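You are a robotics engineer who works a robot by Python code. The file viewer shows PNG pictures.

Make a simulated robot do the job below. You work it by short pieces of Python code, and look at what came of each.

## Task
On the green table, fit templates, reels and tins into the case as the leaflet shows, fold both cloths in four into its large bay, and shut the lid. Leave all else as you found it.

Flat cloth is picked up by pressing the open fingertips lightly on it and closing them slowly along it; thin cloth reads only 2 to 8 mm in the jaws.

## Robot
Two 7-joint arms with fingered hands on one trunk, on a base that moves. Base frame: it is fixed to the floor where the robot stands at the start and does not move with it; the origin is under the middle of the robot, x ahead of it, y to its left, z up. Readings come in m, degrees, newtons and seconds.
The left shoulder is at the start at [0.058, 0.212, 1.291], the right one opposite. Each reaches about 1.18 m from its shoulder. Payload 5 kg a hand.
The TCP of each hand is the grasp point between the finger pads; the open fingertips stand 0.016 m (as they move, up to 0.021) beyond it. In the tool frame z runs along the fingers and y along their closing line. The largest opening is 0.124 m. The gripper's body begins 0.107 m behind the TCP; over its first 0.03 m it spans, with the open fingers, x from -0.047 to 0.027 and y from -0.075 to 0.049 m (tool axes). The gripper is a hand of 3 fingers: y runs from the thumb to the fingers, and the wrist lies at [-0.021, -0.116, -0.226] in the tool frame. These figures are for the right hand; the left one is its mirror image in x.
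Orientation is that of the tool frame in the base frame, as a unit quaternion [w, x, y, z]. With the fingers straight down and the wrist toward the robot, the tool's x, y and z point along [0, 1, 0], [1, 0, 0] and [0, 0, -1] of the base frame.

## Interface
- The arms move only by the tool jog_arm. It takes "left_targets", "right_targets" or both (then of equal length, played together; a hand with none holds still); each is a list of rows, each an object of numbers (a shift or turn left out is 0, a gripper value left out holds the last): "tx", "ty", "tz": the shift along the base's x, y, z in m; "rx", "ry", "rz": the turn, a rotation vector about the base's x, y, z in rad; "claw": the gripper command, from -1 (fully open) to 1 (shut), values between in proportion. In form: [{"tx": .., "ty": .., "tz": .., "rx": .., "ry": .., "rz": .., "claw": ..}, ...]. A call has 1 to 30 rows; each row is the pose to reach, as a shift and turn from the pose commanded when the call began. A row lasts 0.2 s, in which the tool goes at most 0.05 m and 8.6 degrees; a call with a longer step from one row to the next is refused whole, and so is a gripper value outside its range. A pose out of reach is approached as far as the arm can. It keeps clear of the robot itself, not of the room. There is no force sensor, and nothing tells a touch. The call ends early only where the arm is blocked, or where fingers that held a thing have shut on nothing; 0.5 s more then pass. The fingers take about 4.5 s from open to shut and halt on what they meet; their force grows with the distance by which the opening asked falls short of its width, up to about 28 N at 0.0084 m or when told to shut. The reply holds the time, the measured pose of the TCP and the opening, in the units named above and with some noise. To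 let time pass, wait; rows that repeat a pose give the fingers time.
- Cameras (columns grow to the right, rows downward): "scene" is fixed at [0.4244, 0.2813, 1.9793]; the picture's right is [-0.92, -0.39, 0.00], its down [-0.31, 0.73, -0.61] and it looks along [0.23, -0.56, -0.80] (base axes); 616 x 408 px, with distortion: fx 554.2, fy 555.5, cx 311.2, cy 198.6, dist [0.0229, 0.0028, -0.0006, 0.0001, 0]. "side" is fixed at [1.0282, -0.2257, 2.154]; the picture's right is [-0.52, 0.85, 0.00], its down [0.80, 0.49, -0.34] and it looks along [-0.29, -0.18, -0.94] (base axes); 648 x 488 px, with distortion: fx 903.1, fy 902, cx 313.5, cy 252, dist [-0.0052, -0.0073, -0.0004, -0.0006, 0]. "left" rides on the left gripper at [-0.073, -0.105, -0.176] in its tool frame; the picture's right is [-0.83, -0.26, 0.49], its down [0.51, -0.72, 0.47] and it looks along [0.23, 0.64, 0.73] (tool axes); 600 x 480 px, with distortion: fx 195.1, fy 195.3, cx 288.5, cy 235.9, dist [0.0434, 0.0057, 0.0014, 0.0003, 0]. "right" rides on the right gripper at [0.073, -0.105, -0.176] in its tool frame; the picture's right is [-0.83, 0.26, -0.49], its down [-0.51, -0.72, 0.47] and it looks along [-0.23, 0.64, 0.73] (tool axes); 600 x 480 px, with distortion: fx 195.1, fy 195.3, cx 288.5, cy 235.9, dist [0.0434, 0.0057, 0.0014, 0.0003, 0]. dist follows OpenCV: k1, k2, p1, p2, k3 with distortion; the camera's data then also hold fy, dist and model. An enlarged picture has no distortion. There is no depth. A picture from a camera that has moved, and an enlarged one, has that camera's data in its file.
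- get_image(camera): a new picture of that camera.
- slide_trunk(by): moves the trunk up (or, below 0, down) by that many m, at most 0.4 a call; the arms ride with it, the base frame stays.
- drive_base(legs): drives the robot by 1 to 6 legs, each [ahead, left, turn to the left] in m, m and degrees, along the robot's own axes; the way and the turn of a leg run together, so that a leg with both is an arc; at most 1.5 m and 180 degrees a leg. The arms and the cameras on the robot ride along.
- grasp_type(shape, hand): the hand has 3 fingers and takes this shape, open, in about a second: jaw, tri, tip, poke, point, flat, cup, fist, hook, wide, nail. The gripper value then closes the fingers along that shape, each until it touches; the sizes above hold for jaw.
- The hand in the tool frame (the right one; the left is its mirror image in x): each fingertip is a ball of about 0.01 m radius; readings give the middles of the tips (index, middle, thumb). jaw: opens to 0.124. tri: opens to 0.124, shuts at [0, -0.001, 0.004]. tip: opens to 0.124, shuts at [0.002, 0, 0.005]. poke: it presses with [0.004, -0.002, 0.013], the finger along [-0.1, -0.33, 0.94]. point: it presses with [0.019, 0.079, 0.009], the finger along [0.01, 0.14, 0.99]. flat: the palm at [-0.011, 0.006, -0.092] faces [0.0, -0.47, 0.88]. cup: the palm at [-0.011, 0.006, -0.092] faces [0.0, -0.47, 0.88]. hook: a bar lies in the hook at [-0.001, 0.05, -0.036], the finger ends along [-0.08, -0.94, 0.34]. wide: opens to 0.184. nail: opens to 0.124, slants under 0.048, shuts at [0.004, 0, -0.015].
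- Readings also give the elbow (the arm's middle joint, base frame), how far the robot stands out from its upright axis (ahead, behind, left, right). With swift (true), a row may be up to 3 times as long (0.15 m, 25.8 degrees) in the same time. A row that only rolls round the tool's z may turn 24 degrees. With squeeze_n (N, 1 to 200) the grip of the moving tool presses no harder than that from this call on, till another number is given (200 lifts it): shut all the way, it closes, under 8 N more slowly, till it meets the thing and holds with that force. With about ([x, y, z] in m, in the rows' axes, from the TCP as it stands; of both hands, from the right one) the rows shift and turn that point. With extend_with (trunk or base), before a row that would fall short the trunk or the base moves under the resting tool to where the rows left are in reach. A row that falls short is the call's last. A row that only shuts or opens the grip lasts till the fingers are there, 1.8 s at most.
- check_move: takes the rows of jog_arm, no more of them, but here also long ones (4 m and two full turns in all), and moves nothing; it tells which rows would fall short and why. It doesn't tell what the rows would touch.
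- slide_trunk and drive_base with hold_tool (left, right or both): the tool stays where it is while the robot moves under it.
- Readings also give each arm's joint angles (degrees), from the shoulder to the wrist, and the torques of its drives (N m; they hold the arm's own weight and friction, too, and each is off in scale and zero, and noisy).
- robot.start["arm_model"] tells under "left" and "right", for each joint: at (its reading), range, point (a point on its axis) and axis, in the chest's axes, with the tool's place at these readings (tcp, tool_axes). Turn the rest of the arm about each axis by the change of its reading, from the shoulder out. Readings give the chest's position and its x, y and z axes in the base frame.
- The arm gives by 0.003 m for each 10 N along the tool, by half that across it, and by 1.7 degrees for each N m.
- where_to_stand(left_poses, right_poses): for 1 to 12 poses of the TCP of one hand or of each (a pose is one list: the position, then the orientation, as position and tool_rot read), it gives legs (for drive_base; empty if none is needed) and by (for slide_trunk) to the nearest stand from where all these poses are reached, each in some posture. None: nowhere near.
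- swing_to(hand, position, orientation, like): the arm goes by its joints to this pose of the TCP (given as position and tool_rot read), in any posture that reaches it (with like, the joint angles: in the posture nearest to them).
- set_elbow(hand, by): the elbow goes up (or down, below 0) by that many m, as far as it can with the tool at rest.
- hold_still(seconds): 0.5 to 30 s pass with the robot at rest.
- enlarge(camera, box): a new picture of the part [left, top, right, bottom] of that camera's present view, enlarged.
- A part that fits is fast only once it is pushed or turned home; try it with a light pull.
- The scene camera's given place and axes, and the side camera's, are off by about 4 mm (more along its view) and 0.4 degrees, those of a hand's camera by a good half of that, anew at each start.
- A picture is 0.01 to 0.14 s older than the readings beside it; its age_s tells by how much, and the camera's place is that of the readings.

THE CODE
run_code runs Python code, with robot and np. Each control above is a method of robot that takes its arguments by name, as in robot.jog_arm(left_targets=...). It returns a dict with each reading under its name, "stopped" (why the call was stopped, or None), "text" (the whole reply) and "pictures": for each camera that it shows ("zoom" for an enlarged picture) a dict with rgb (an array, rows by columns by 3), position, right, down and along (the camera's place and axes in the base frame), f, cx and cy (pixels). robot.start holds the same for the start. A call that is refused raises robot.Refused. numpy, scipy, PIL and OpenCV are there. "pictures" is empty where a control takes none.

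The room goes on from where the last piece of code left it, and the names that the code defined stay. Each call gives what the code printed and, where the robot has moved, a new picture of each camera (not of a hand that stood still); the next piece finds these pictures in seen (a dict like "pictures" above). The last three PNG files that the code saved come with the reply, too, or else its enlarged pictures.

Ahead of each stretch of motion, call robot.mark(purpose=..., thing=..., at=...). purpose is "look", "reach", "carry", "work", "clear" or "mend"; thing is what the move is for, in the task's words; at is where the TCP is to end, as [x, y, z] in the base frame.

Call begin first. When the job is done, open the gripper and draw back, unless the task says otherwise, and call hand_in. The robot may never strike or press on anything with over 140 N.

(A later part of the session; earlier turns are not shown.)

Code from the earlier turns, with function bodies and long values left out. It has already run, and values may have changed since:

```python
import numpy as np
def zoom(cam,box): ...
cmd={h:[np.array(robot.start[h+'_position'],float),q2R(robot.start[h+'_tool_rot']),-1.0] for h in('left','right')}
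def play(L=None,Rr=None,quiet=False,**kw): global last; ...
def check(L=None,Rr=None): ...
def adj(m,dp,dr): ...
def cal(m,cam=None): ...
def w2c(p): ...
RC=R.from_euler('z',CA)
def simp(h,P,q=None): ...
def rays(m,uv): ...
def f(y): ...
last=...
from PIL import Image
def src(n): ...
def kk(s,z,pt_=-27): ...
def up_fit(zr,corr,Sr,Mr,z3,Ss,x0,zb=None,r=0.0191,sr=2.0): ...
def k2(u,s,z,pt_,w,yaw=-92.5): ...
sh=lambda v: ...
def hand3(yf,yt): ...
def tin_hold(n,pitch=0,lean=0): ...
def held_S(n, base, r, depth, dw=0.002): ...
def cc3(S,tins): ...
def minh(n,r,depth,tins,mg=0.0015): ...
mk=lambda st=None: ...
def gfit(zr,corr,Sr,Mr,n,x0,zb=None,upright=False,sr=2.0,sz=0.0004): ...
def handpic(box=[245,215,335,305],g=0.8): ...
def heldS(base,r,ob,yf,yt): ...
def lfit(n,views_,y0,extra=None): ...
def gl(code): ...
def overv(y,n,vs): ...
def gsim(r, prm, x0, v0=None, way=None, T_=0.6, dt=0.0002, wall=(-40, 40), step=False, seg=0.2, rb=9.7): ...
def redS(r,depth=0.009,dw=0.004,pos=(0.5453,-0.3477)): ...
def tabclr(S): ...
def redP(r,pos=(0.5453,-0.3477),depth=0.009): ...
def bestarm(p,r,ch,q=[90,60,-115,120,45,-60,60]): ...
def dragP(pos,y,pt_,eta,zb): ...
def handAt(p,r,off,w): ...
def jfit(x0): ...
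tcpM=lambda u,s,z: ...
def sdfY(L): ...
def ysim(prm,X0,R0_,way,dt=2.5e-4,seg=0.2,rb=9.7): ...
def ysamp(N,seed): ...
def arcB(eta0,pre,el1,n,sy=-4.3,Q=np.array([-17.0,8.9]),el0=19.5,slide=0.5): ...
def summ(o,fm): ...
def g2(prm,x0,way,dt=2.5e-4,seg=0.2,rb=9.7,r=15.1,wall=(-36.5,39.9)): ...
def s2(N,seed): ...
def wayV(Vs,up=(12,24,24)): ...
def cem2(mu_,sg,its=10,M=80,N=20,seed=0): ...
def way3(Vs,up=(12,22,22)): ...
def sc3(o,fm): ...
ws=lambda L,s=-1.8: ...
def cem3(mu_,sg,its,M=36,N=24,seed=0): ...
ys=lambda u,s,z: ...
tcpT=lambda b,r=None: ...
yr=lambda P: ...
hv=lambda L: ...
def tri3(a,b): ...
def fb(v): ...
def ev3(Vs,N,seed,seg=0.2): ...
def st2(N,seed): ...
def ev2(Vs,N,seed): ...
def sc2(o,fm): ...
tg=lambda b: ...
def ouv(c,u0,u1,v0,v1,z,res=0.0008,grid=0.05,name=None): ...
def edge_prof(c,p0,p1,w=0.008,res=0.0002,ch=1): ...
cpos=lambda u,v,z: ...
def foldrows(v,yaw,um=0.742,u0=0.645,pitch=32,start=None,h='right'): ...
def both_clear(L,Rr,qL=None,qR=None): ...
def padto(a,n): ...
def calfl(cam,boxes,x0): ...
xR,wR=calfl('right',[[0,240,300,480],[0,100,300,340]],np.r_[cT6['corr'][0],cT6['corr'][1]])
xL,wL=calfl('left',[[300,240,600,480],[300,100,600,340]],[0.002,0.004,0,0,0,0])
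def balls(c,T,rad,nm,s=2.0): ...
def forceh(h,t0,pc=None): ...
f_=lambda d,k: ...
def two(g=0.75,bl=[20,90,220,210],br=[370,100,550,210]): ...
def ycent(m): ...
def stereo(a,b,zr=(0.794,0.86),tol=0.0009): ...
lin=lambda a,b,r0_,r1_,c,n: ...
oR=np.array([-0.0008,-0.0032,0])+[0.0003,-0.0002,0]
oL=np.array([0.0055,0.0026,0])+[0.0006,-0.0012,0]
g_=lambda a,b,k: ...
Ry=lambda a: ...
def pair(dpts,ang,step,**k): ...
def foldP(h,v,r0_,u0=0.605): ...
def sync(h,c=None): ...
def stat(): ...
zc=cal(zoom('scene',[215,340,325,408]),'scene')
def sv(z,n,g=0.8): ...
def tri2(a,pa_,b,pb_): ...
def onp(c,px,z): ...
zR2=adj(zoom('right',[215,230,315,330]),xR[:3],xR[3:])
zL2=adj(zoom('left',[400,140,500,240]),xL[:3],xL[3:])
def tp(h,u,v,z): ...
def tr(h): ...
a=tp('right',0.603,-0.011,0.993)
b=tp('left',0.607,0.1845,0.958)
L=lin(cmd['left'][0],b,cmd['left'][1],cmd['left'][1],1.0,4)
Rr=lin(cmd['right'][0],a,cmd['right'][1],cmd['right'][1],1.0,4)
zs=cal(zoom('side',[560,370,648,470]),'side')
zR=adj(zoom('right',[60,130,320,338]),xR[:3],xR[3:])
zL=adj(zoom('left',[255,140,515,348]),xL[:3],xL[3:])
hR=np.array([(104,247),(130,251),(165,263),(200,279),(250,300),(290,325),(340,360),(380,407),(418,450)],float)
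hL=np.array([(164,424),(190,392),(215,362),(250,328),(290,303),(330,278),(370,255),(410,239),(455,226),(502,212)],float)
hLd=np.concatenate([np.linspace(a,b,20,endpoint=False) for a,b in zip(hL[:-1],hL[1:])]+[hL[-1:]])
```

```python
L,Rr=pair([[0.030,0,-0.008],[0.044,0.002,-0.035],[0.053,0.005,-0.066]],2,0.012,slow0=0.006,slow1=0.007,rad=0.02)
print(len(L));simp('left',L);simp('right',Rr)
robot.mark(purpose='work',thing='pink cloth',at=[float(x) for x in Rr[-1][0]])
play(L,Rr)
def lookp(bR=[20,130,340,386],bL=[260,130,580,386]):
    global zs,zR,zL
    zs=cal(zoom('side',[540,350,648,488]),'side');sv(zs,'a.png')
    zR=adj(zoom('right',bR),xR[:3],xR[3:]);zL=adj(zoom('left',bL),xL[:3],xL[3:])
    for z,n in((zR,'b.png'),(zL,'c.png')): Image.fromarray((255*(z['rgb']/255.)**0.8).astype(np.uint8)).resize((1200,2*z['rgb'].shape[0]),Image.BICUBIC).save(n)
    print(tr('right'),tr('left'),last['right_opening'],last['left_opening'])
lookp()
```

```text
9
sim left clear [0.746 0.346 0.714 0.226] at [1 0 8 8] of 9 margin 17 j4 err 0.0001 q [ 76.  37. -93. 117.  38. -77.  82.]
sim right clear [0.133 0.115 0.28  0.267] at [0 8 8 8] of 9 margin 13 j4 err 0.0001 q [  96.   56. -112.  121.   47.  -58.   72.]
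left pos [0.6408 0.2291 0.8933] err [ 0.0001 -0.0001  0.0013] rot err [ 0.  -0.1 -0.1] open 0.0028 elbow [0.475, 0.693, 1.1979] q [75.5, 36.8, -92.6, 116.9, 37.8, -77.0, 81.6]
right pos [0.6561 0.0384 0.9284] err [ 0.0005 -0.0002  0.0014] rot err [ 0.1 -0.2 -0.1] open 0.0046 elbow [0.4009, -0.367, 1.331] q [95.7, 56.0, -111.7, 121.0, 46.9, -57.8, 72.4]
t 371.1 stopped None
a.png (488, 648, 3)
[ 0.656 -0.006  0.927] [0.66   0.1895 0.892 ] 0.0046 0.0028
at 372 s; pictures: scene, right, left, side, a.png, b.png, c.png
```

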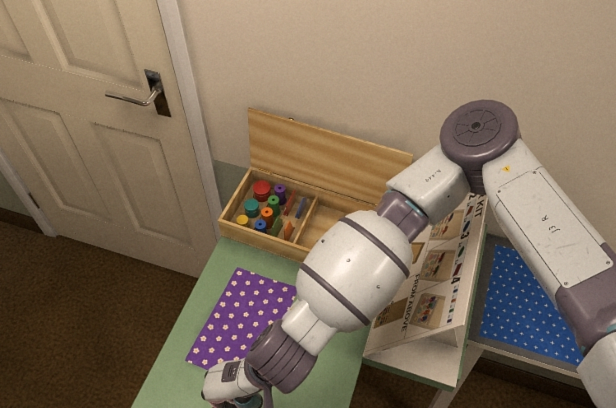

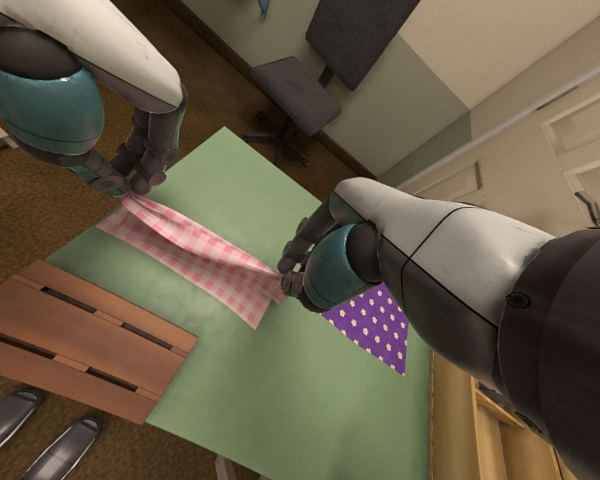

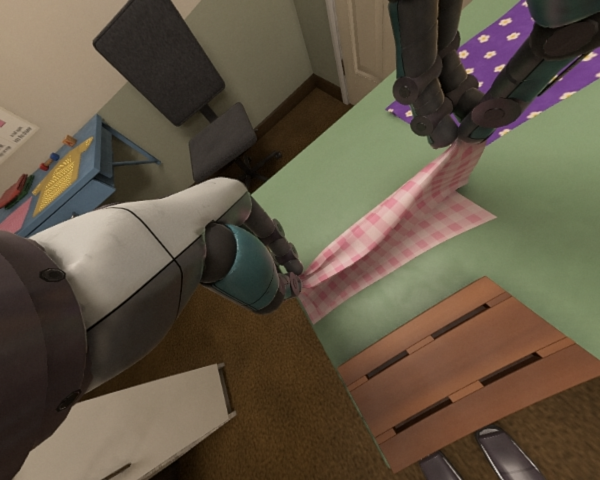

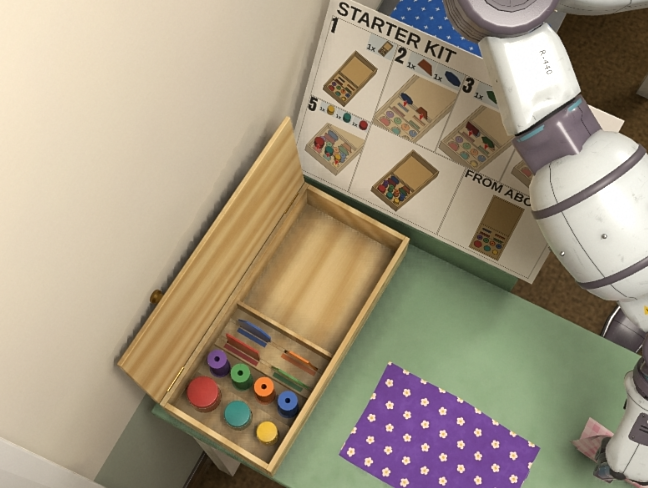

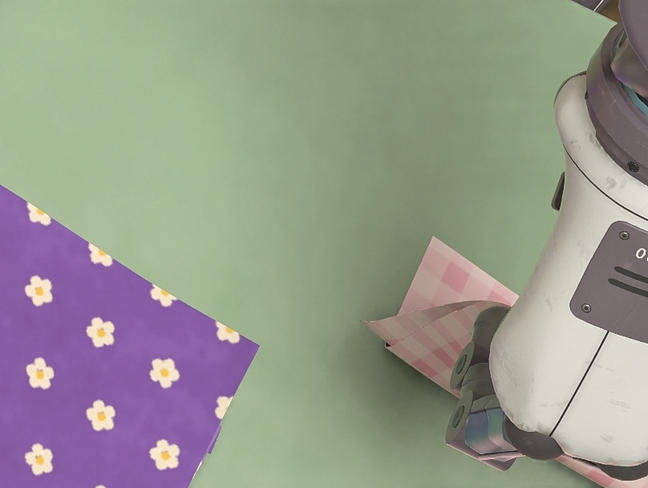

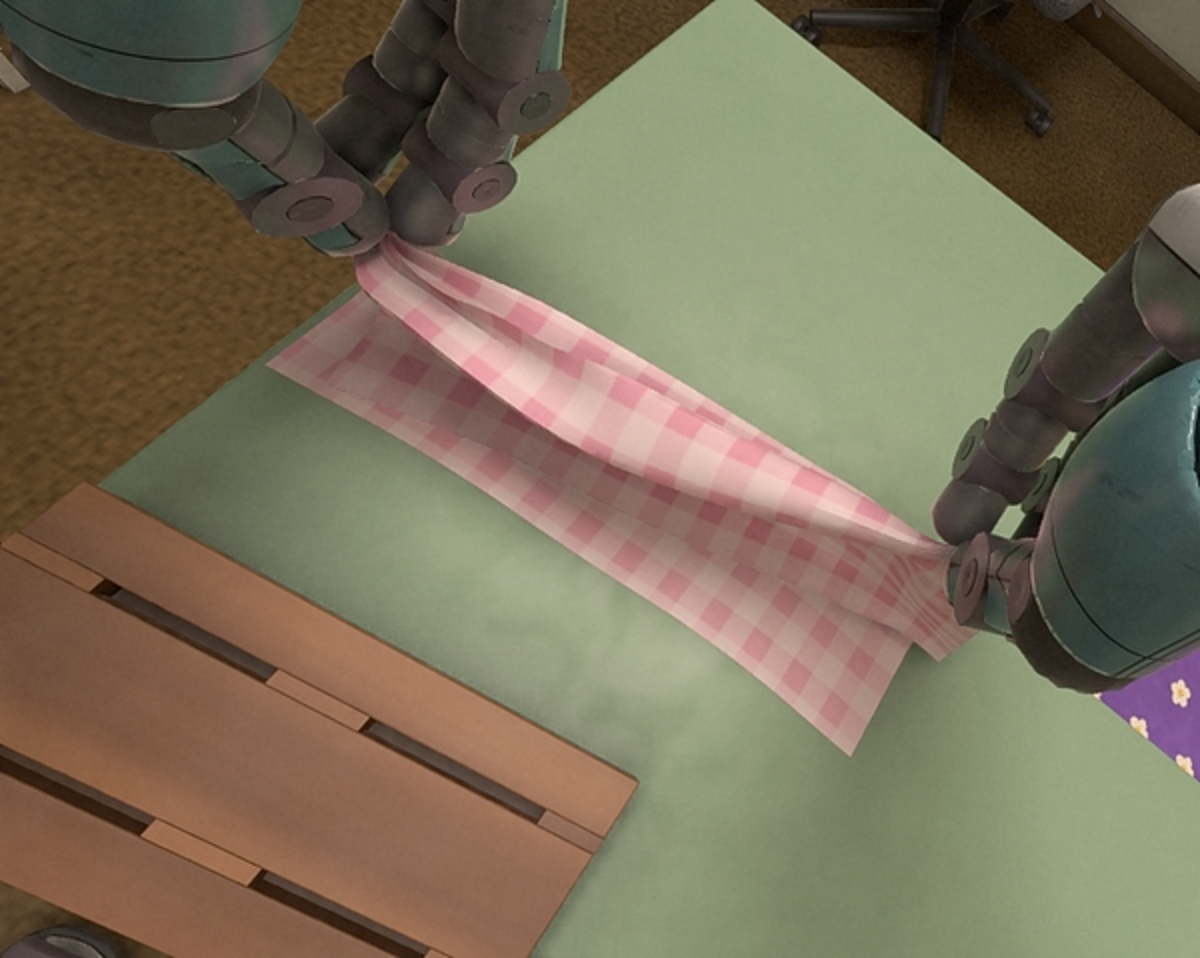

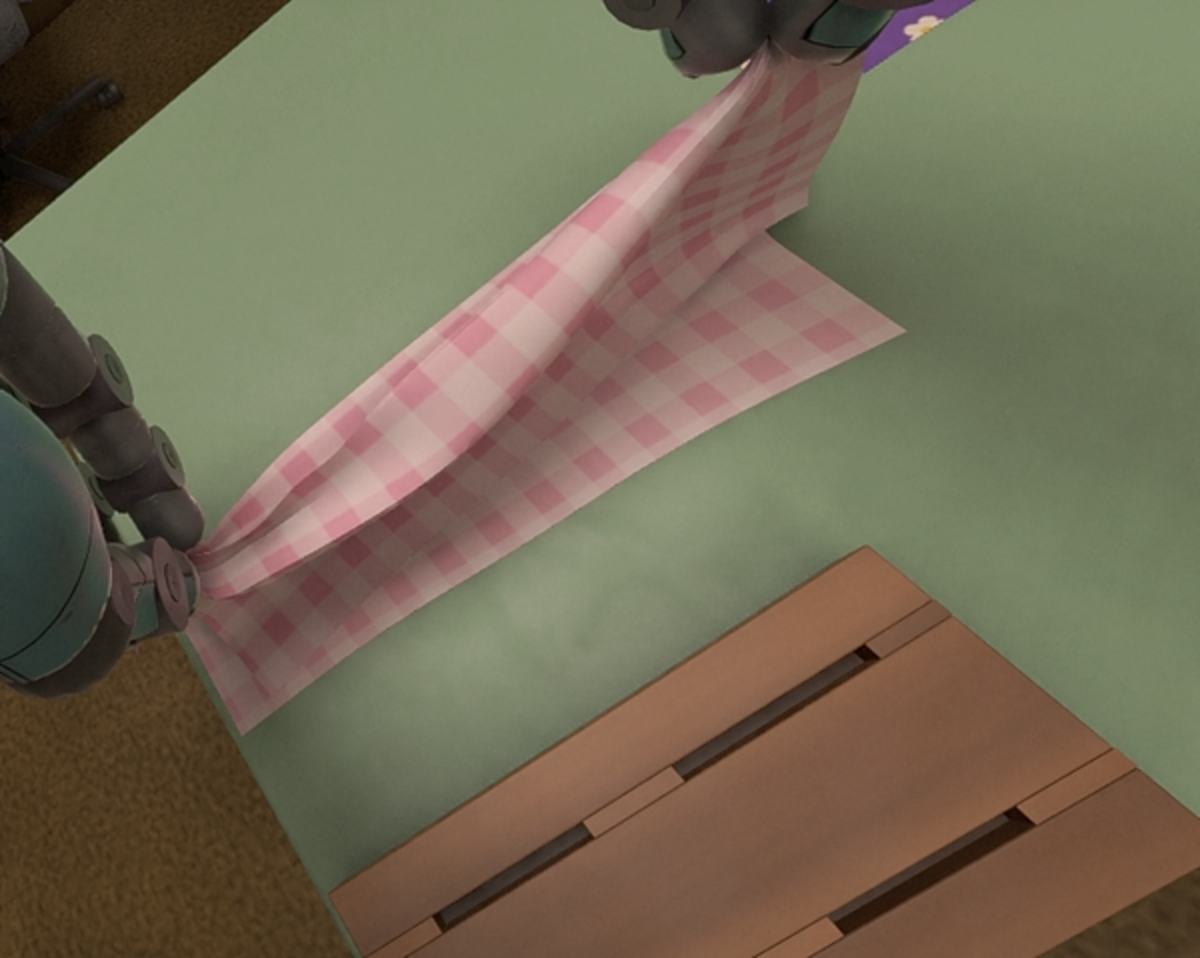

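```python
H2=lambda p:(p[0]/2-0.25,p[1]/2-0.25)
print('bottom right',tri2(zR,H2((851,755)),zL,H2((906,330))),onp(zR,H2((851,755)),0.7995),onp(zL,H2((906,330)),0.7995),onp(zs,(432,236),0.7995))
print('top right',tri2(zR,H2((940,661)),zL,H2((807,205))),tri2(zs,(362,322),zL,H2((807,205))))
print('bottom left',onp(zR,H2((266,364)),0.7995),onp(zL,H2((242,736)),0.7995))
print('top left',onp(zR,H2((335,385)),0.802),onp(zL,H2((270,700)),0.802))
print('bottom touch-down right',onp(zs,(386,346),0.7995))
a=ouv(zR,0.58,0.70,-0.07,0.23,0.7995,res=0.00025,grid=0.02);b=ouv(zL,0.58,0.70,-0.07,0.23,0.7995,res=0.00025,grid=0.02)
Image.fromarray(np.vstack([a,b])).save('a.png')
z=zoom('side',[565,415,615,465]);sv(z,'b.png')
```

```text
bottom right (array([ 0.6069, -0.036 ,  0.794 ]), np.float64(0.0026)) [ 0.6052 -0.0344  0.7995] [ 0.6077 -0.0327  0.7995] [ 0.6081 -0.0325  0.7995]
top right (array([ 0.6569, -0.0524,  0.7957]), np.float64(0.0026)) (array([ 0.6564, -0.0463,  0.8043]), np.float64(0.0014))
bottom left [0.6183 0.2176 0.7995] [0.6206 0.2192 0.7995]
top left [0.6236 0.1965 0.802 ] [0.6248 0.2027 0.802 ]
bottom touch-down right [ 0.6603 -0.0324  0.7995]
b.png (488, 648, 3)
at 377 s; pictures: a.png, b.png
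```

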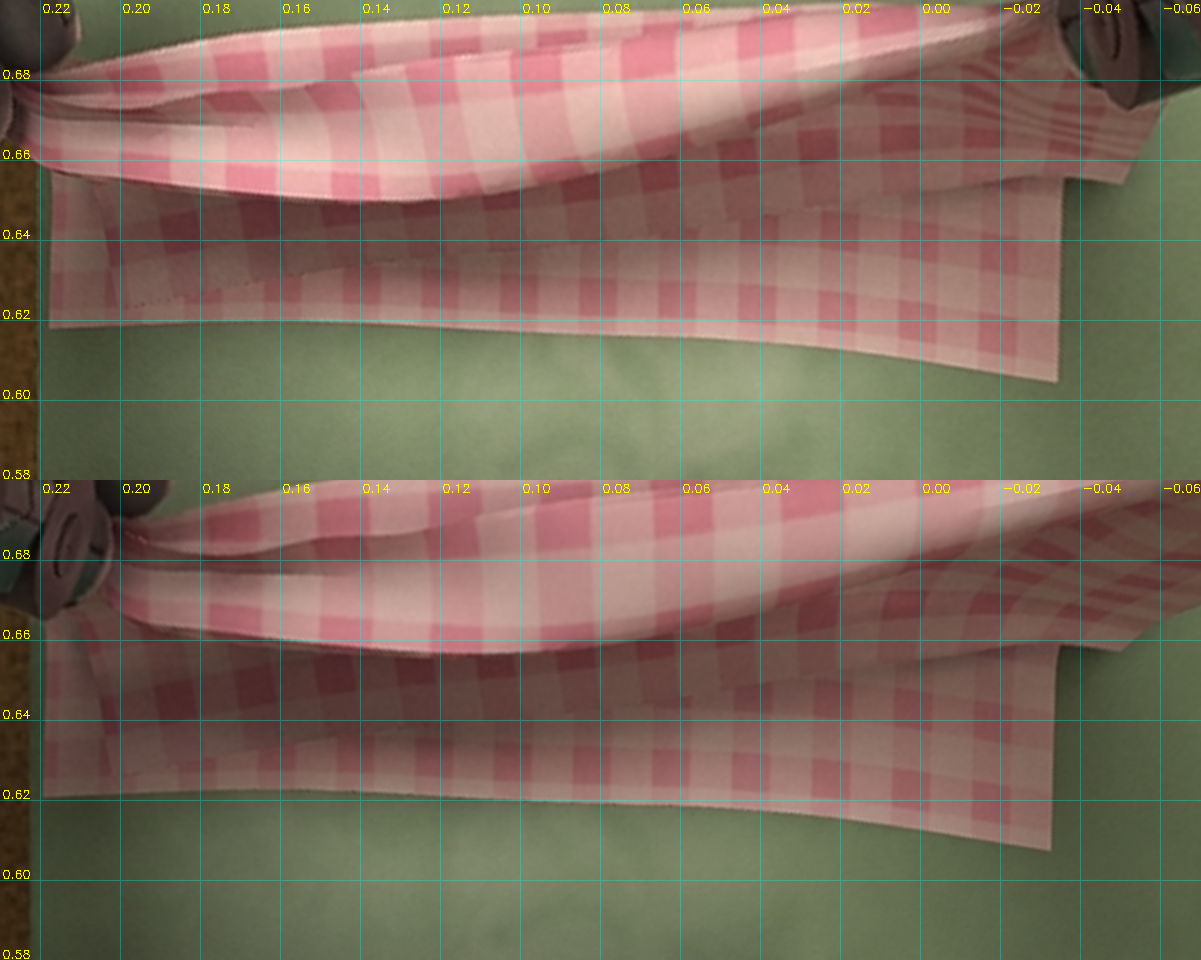

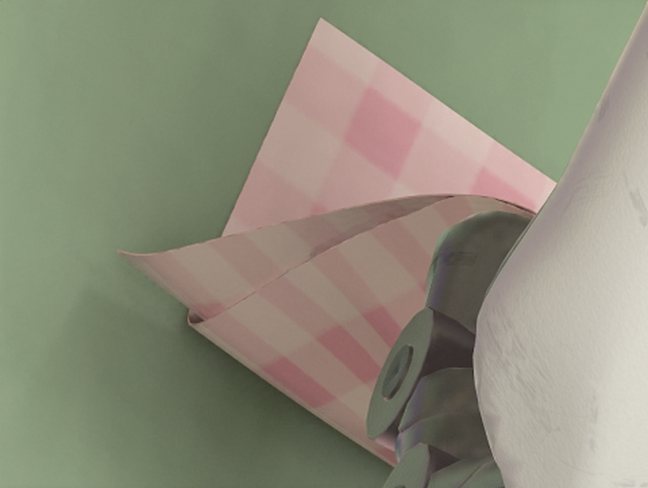

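```python
rR_,rL_=cmd['right'][1],cmd['left'][1]
WRp=[(0.648,-0.004,0.934),(0.632,-0.001,0.937),(0.618,0.002,0.937),(0.612,0.003,0.935),(0.614,0.003,0.930)]
WLp=[(0.660,0.190,0.893),(0.660,0.191,0.894),(0.660,0.192,0.894),(0.660,0.192,0.894),(0.660,0.192,0.893)]
Rr=[[tp('right',*w),Ry(2*(i+1)/5)*rR_,1.0] for i,w in enumerate(WRp)];L=[[tp('left',*w),rL_,1.0] for w in WLp]
print([round(float(np.linalg.norm(np.array(a)-np.array(b))),4) for a,b in zip(WRp,WLp)])
simp('left',L);simp('right',Rr);o=both_clear(L,Rr)
if o[:,0].min()>0.012:
    robot.mark(purpose='work',thing='pink cloth',at=[float(x) for x in Rr[-1][0]])
    play(L,Rr);lookp()
```

```text
[0.1986, 0.1987, 0.1993, 0.1993, 0.198]
sim left clear [0.751 0.359 0.714 0.227] at [0 0 0 0] of 5 margin 27 j4 err 0.0000 q [ 76.  37. -93. 117.  38. -77.  81.]
sim right clear [0.151 0.105 0.278 0.272] at [3 4 4 4] of 5 margin 17 j4 err 0.0000 q [  96.   57. -112.  126.   47.  -61.   74.]
arms apart 0.037 at row 4 spheres [20. 20.]
left pos [0.6407 0.2315 0.8933] err [ 0.0002 -0.0002  0.0003] rot err [-0.1 -0.1 -0. ] open 0.0028 elbow [0.473, 0.695, 1.1991] q [75.3, 37.1, -92.6, 117.0, 37.8, -76.8, 81.4]
right pos [0.613  0.0444 0.9314] err [-0.0001 -0.0005  0.0014] rot err [-0.1 -0.  -0.2] open 0.0046 elbow [0.3931, -0.3731, 1.332] q [95.5, 57.2, -112.3, 125.9, 46.9, -60.9, 74.6]
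t 378.6 stopped None
a.png (488, 648, 3)
[0.614 0.003 0.93 ] [0.66  0.192 0.893] 0.0046 0.0028
at 379 s; pictures: scene, right, side, a.png, b.png, c.png
```

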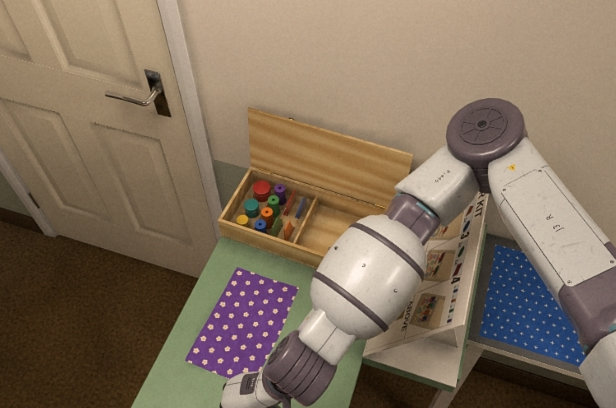

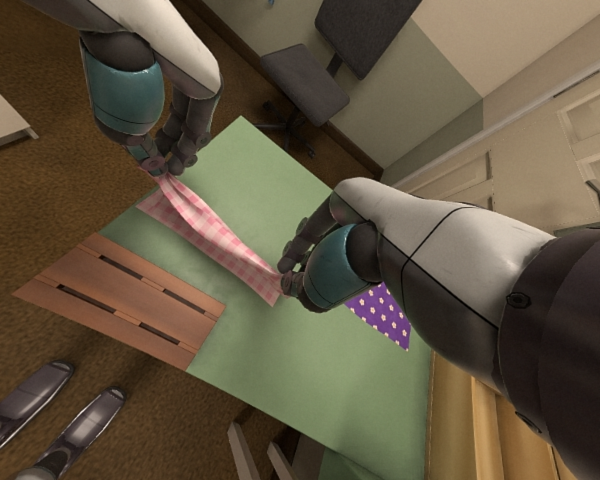

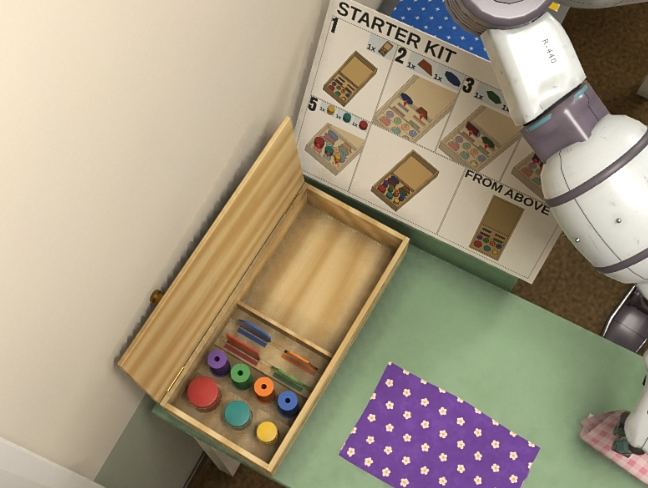

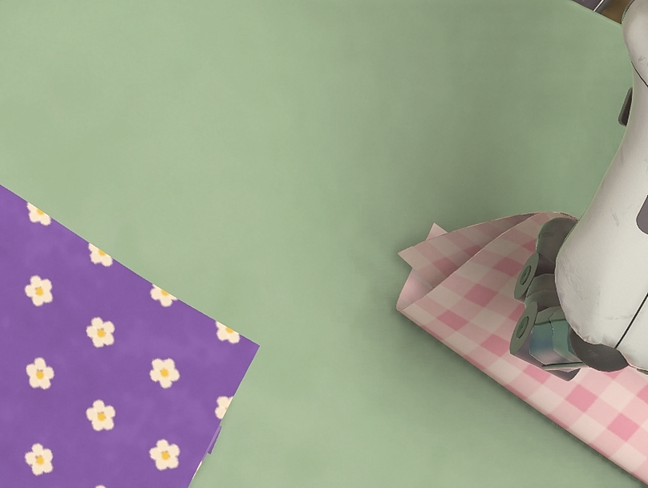

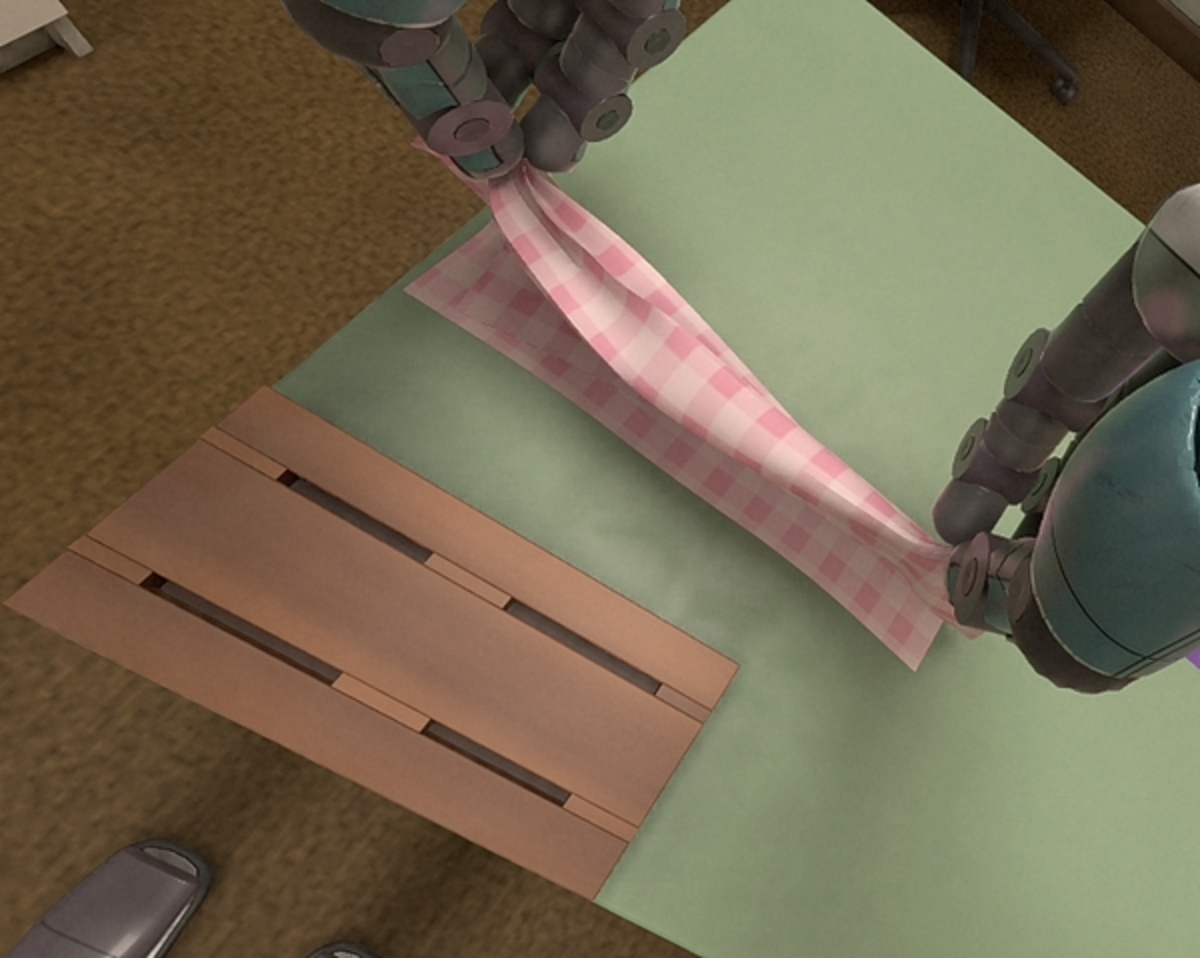

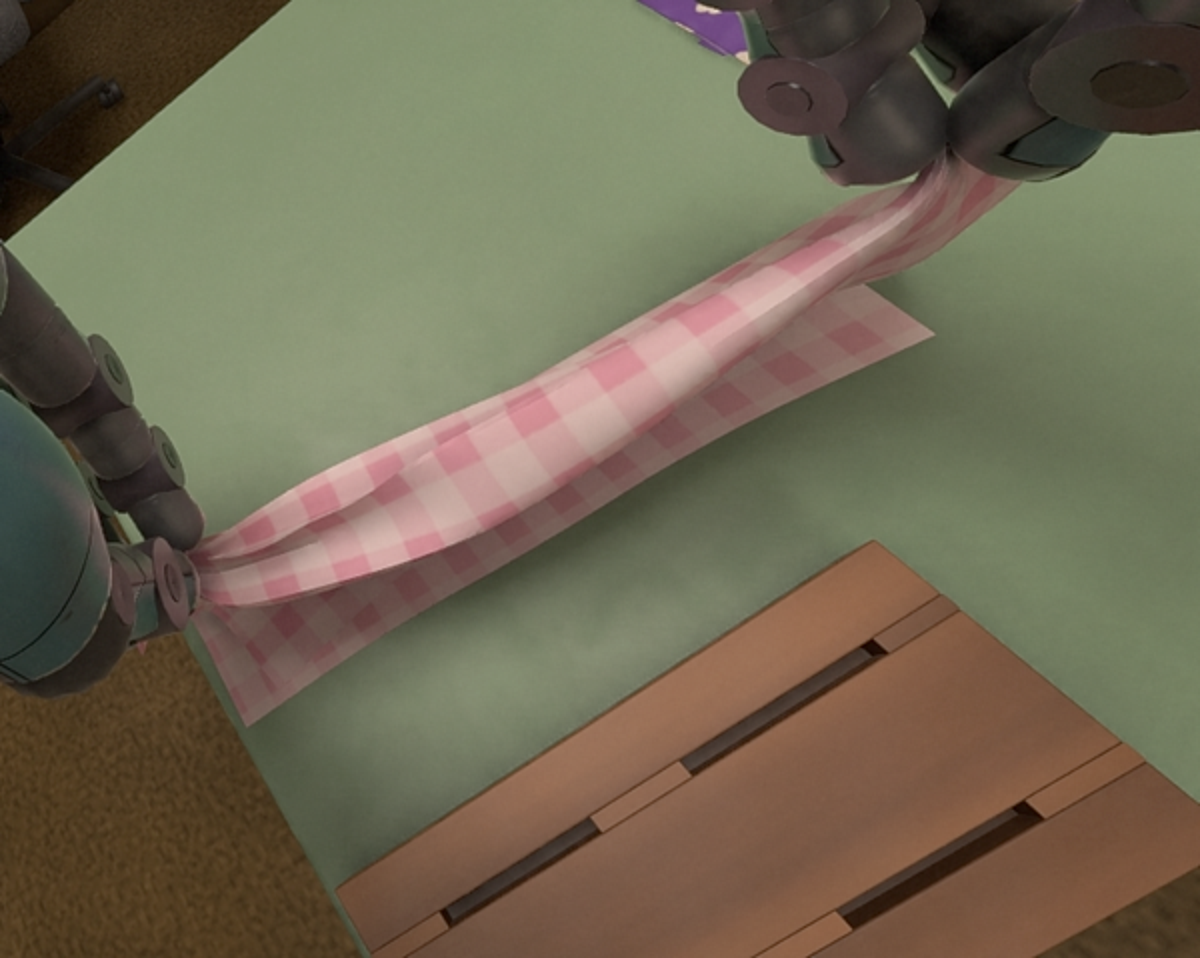

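```python
print('top right',tri2(zs,(398,253),zL,H2((935,256))),[onp(zs,(398,253),z) for z in(0.80,0.81)])
print('bottom right',onp(zs,(434,222),0.7995),onp(zL,H2((935,335)),0.7995),'td',onp(zs,(396,308),0.803))
z=zoom('side',[570,405,630,465]);sv(z,'a.png')
z2=adj(zoom('left',[460,160,550,232]),xL[:3],xL[3:]);sv(z2,'b.png')
z3=adj(zoom('right',[240,255,310,311]),xR[:3],xR[3:]);sv(z3,'c.png')
```

```text
top right (array([ 0.6217, -0.0459,  0.8099]), np.float64(0.0064)) [array([ 0.6218, -0.0427,  0.8   ]), array([ 0.6246, -0.0445,  0.81  ])]
bottom right [ 0.6021 -0.034   0.7995] [ 0.602  -0.0339  0.7995] td [ 0.6446 -0.0353  0.803 ]
a.png (488, 648, 3)
b.png (479, 600, 3)
c.png (479, 600, 3)
at 379 s; pictures: a.png, b.png, c.png
```

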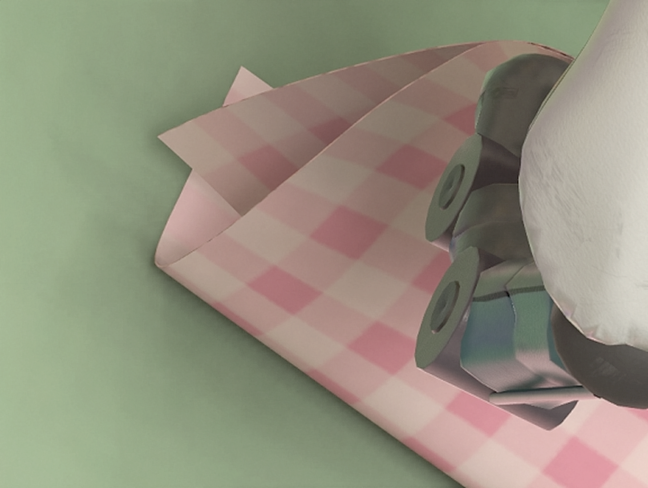

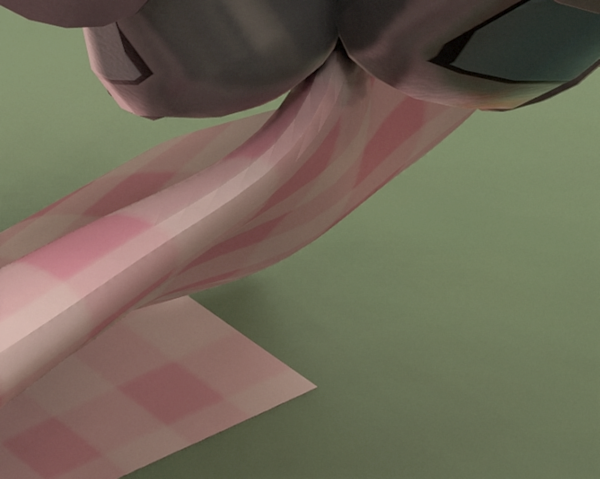

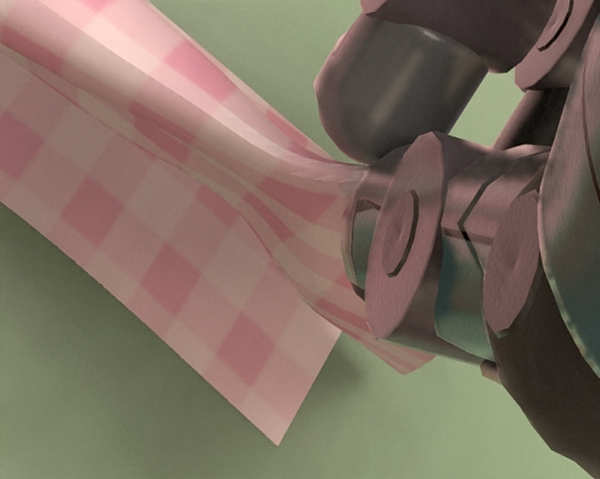

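```python
def two_path(WR_,WL_,dR,dL):
    n=len(WR_);rR_,rL_=cmd['right'][1],cmd['left'][1]
    Rr=[[tp('right',*w),Ry(dR*(i+1)/n)*rR_,1.0] for i,w in enumerate(WR_)];L=[[tp('left',*w),Ry(dL*(i+1)/n)*rL_,1.0] for i,w in enumerate(WL_)]
    print([round(float(np.linalg.norm(np.array(a)-np.array(b))),4) for a,b in zip(WR_,WL_)])
    simp('left',L);simp('right',Rr);o=both_clear(L,Rr);return L,Rr,o[:,0].min()
L,Rr,m=two_path([(0.619,0.003,0.927),(0.627,0.002,0.923),(0.637,0.001,0.918),(0.649,0.000,0.912),(0.661,-0.001,0.905),(0.672,-0.002,0.898),(0.680,-0.002,0.893)],
 [(0.662,0.192,0.892),(0.666,0.192,0.889),(0.671,0.192,0.886),(0.677,0.192,0.882),(0.684,0.192,0.878),(0.690,0.192,0.874),(0.695,0.192,0.871)],5,7)
if m>0.012:
    robot.mark(purpose='work',thing='pink cloth',at=[float(x) for x in Rr[-1][0]])
    play(L,Rr);lookp()
```

```text
[0.197, 0.1969, 0.1966, 0.1963, 0.1962, 0.1963, 0.1958]
sim left clear [0.753 0.363 0.717 0.214] at [6 0 0 6] of 7 margin 28 j4 err 0.0000 q [ 76.  35. -91. 107.  48. -73.  74.]
sim right clear [0.156 0.108 0.279 0.242] at [0 0 0 6] of 7 margin 19 j4 err 0.0000 q [  95.   51. -112.  111.   57.  -56.   65.]
arms apart 0.029 at row 6 spheres [20. 20.]
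left pos [0.6755 0.2338 0.8726] err [ 0.     -0.0001  0.0016] rot err [ 0.   0.1 -0.2] open 0.0028 elbow [0.485, 0.6799, 1.2011] q [76.3, 35.0, -91.7, 107.3, 48.1, -72.6, 73.8]
right pos [0.6799 0.0439 0.894 ] err [ 0.0006 -0.0002  0.001 ] rot err [-0.1  0.  -0.1] open 0.0046 elbow [0.4341, -0.3379, 1.324] q [94.8, 50.7, -112.3, 111.6, 57.4, -55.9, 65.5]
t 380.6 stopped None
a.png (488, 648, 3)
[ 0.68  -0.002  0.893] [0.695 0.192 0.871] 0.0046 0.0028
at 382 s; pictures: scene, right, left, side, a.png, b.png, c.png
```

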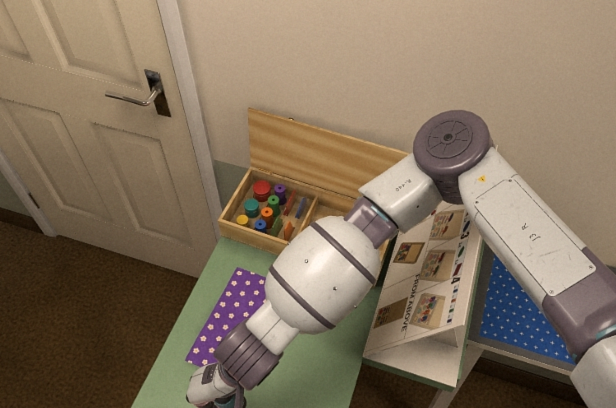

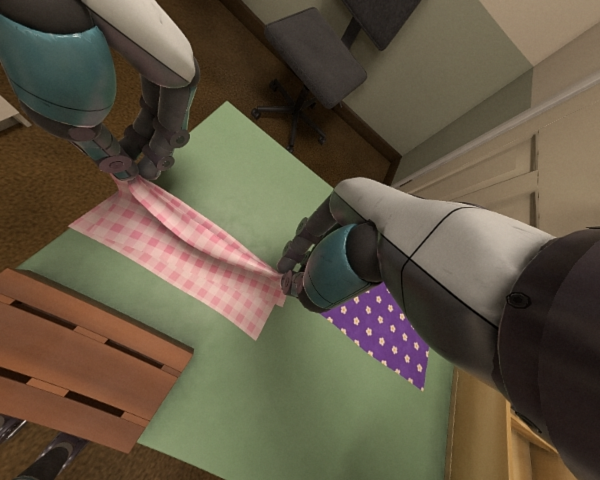

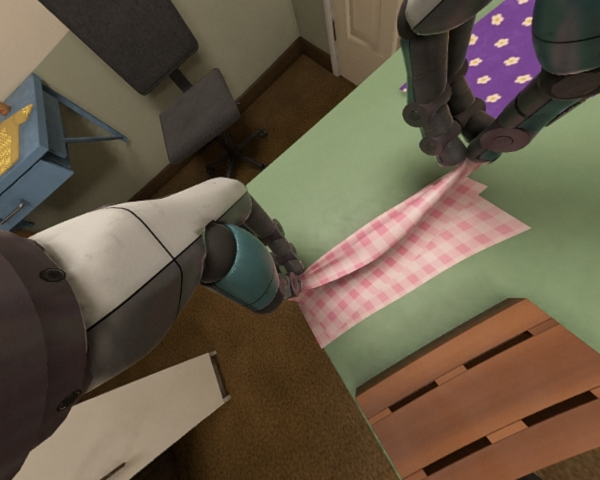

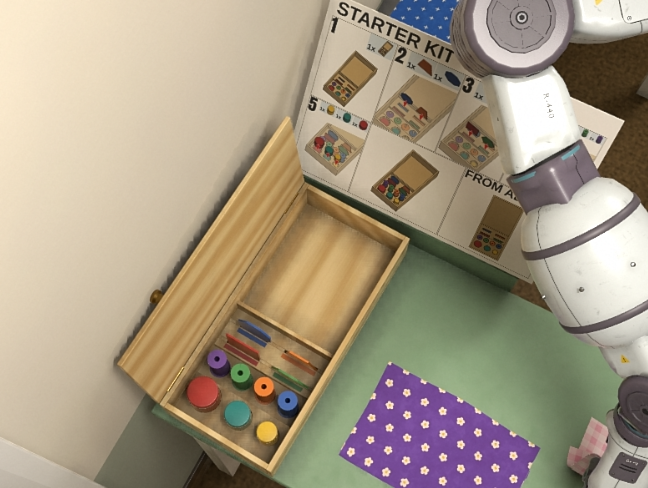

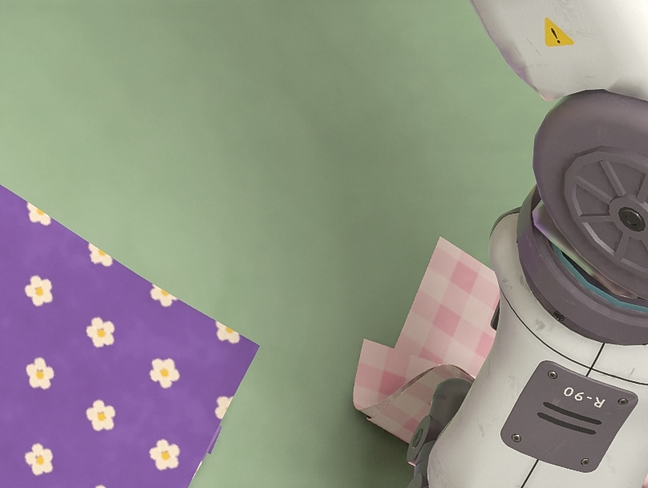

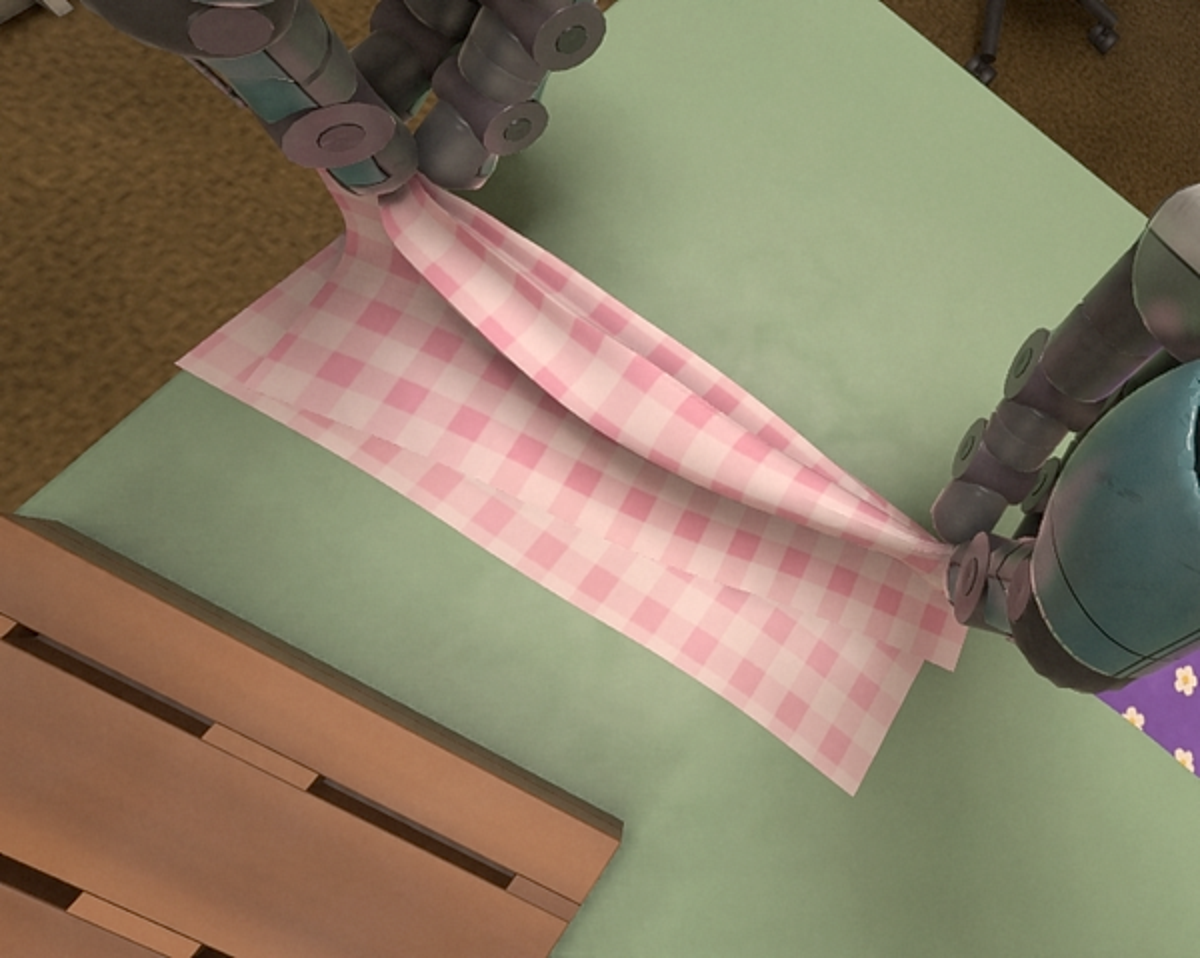

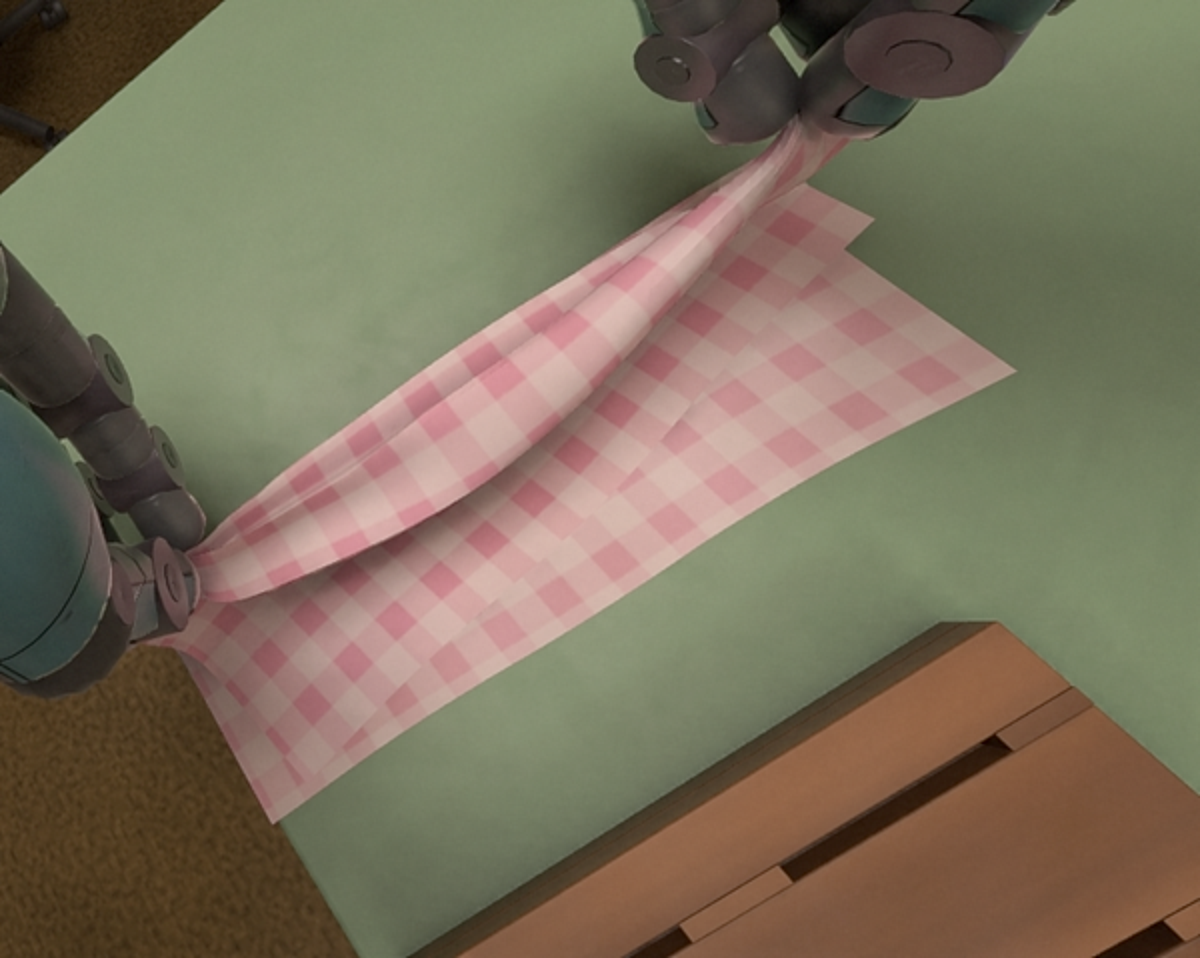

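```python
def pit(h): 
    z=RC.inv().apply(cmd[h][1].apply([0,0,1]));return np.degrees(np.arctan2(-z[0],-z[2]))
print(pit('right'),pit('left'))
L,Rr,m=two_path([(0.688,-0.003,0.890),(0.700,-0.004,0.884),(0.714,-0.005,0.875),(0.727,-0.006,0.864),(0.739,-0.007,0.853),(0.750,-0.008,0.842),(0.760,-0.008,0.832),(0.767,-0.008,0.825),(0.771,-0.008,0.8205)],
 [(0.698,0.192,0.868),(0.704,0.192,0.863),(0.711,0.192,0.857),(0.718,0.192,0.850),(0.725,0.192,0.843),(0.732,0.192,0.836),(0.738,0.192,0.830),(0.742,0.192,0.826),(0.745,0.192,0.823)],-15-pit('right'),0)
check(L,Rr);
```

```text
17.199238945765284 17.098768836513766
[0.1965, 0.1972, 0.1978, 0.1987, 0.1997, 0.2009, 0.2012, 0.2016, 0.2017]
sim left clear [0.753 0.385 0.713 0.17 ] at [2 0 8 8] of 9 margin 37 j4 err 0.0001 q [ 75.  32. -92.  96.  48. -67.  69.]
sim right clear [0.183 0.025 0.227 0.113] at [1 8 8 8] of 9 margin 32 j4 err 0.0000 q [  76.   50. -106.  106.    2.  -49.   93.]
arms apart 0.030 at row 0 spheres [20. 20.]
every row is in reach
left fingertips at the last pose, as now bent (base frame): [[0.731, 0.227, 0.818], [0.733, 0.252, 0.818], [0.717, 0.238, 0.824]]
right fingertips at the last pose, as now bent (base frame): [[0.781, 0.054, 0.819], [0.78, 0.029, 0.821], [0.765, 0.042, 0.819]]
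at 387 s; pictures: scene, side
```

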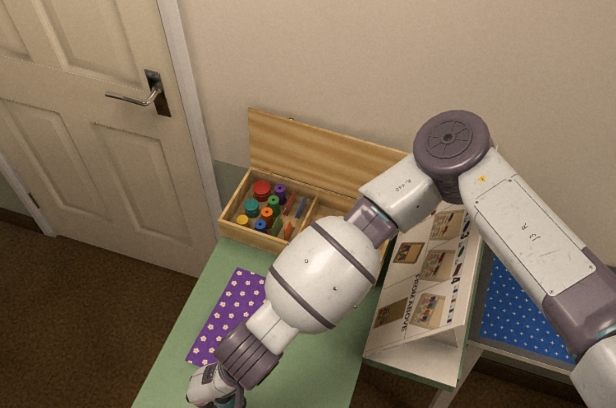

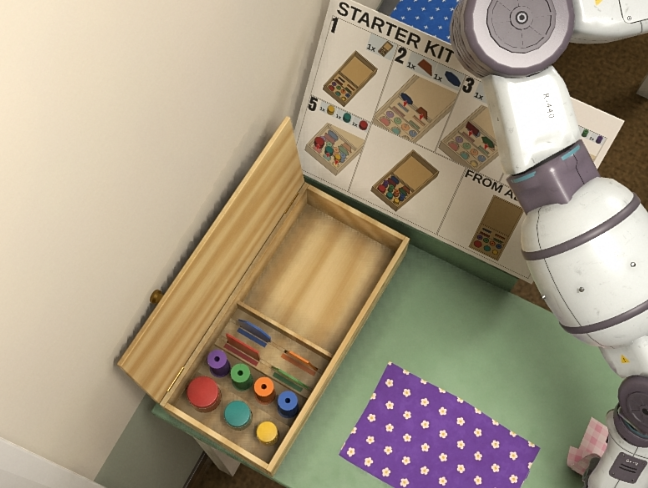

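```python
WR1=[(0.688,-0.003,0.890),(0.700,-0.004,0.884),(0.714,-0.005,0.875),(0.727,-0.006,0.864),(0.739,-0.007,0.853),(0.750,-0.008,0.842),(0.760,-0.008,0.832),(0.767,-0.008,0.825),(0.771,-0.008,0.8205)]
WL1=[(0.698,0.192,0.868),(0.704,0.192,0.863),(0.711,0.192,0.857),(0.718,0.192,0.850),(0.725,0.192,0.843),(0.732,0.192,0.836),(0.738,0.192,0.830),(0.742,0.192,0.826),(0.745,0.192,0.823)]
for th in(-10,-6):
    L,Rr,m=two_path(WR1,WL1,th-pit('right'),0)
    back=lin(Rr[-1][0],tp('right',0.73,-0.008,0.817),Rr[-1][1],Rr[-1][1],1.0,5);simp('right',Rr+back)
```

```text
[0.1965, 0.1972, 0.1978, 0.1987, 0.1997, 0.2009, 0.2012, 0.2016, 0.2017]
sim left clear [0.753 0.385 0.713 0.17 ] at [2 0 8 8] of 9 margin 37 j4 err 0.0001 q [ 75.  32. -92.  96.  48. -67.  69.]
sim right clear [0.184 0.042 0.233 0.127] at [0 8 8 8] of 9 margin 32 j4 err 0.0000 q [  79.   49. -107.  105.   11.  -48.   88.]
arms apart 0.030 at row 0 spheres [20. 20.]
sim right clear [0.182 0.028 0.227 0.123] at [13 13 13 13] of 14 margin 32 j4 err 0.0000 q [  77.   52. -107.  110.    7.  -50.   90.]
[0.1965, 0.1972, 0.1978, 0.1987, 0.1997, 0.2009, 0.2012, 0.2016, 0.2017]
sim left clear [0.753 0.385 0.713 0.17 ] at [2 0 8 8] of 9 margin 37 j4 err 0.0001 q [ 75.  32. -92.  96.  48. -67.  69.]
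sim right clear [0.184 0.055 0.24  0.137] at [0 8 8 8] of 9 margin 32 j4 err 0.0000 q [  81.   48. -108.  104.   18.  -47.   84.]
arms apart 0.030 at row 0 spheres [20. 20.]
sim right clear [0.184 0.041 0.232 0.133] at [ 0 13 13 13] of 14 margin 32 j4 err 0.0000 q [  80.   51. -108.  109.   14.  -49.   87.]
at 387 s; pictures: none, as the robot has not moved
```

```python
L,Rr,m=two_path(WR1,WL1,-8-pit('right'),0)
robot.mark(purpose='work',thing='pink cloth',at=[float(x) for x in Rr[-1][0]])
play(L,Rr);lookp([0,100,380,440],[220,100,600,440])
def topv(n='a.png',box=(0.58,0.84,-0.08,0.24),res=0.00045):
    a=ouv(zR,*box,0.801,res=res,grid=0.02);b=ouv(zL,*box,0.801,res=res,grid=0.02)
    Image.fromarray(np.hstack([a,b])).save(n)
topv()
```

```text
[0.1965, 0.1972, 0.1978, 0.1987, 0.1997, 0.2009, 0.2012, 0.2016, 0.2017]
sim left clear [0.753 0.385 0.713 0.17 ] at [2 0 8 8] of 9 margin 37 j4 err 0.0001 q [ 75.  32. -92.  96.  48. -67.  69.]
sim right clear [0.184 0.048 0.236 0.132] at [0 8 8 8] of 9 margin 32 j4 err 0.0000 q [  80.   49. -108.  104.   15.  -47.   86.]
arms apart 0.030 at row 0 spheres [20. 20.]
left pos [0.7256 0.2371 0.8248] err [0.0002 0.0001 0.0018] rot err [ 0.   0.1 -0.2] open 0.0028 elbow [0.4899, 0.6569, 1.1812] q [74.3, 32.0, -91.7, 96.6, 48.1, -66.9, 68.4]
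right pos [0.7708 0.0436 0.8218] err [ 0.0003 -0.0002  0.0013] rot err [-0.  -0.3 -0.1] open 0.0046 elbow [0.426, -0.3269, 1.2441] q [80.9, 48.8, -108.2, 104.5, 14.3, -47.2, 86.8]
t 389.4 stopped None
a.png (488, 648, 3)
[ 0.771  -0.008   0.8205] [0.745 0.192 0.823] 0.0046 0.0028
at 389 s; pictures: scene, right, left, side, b.png, c.png, a.png
```

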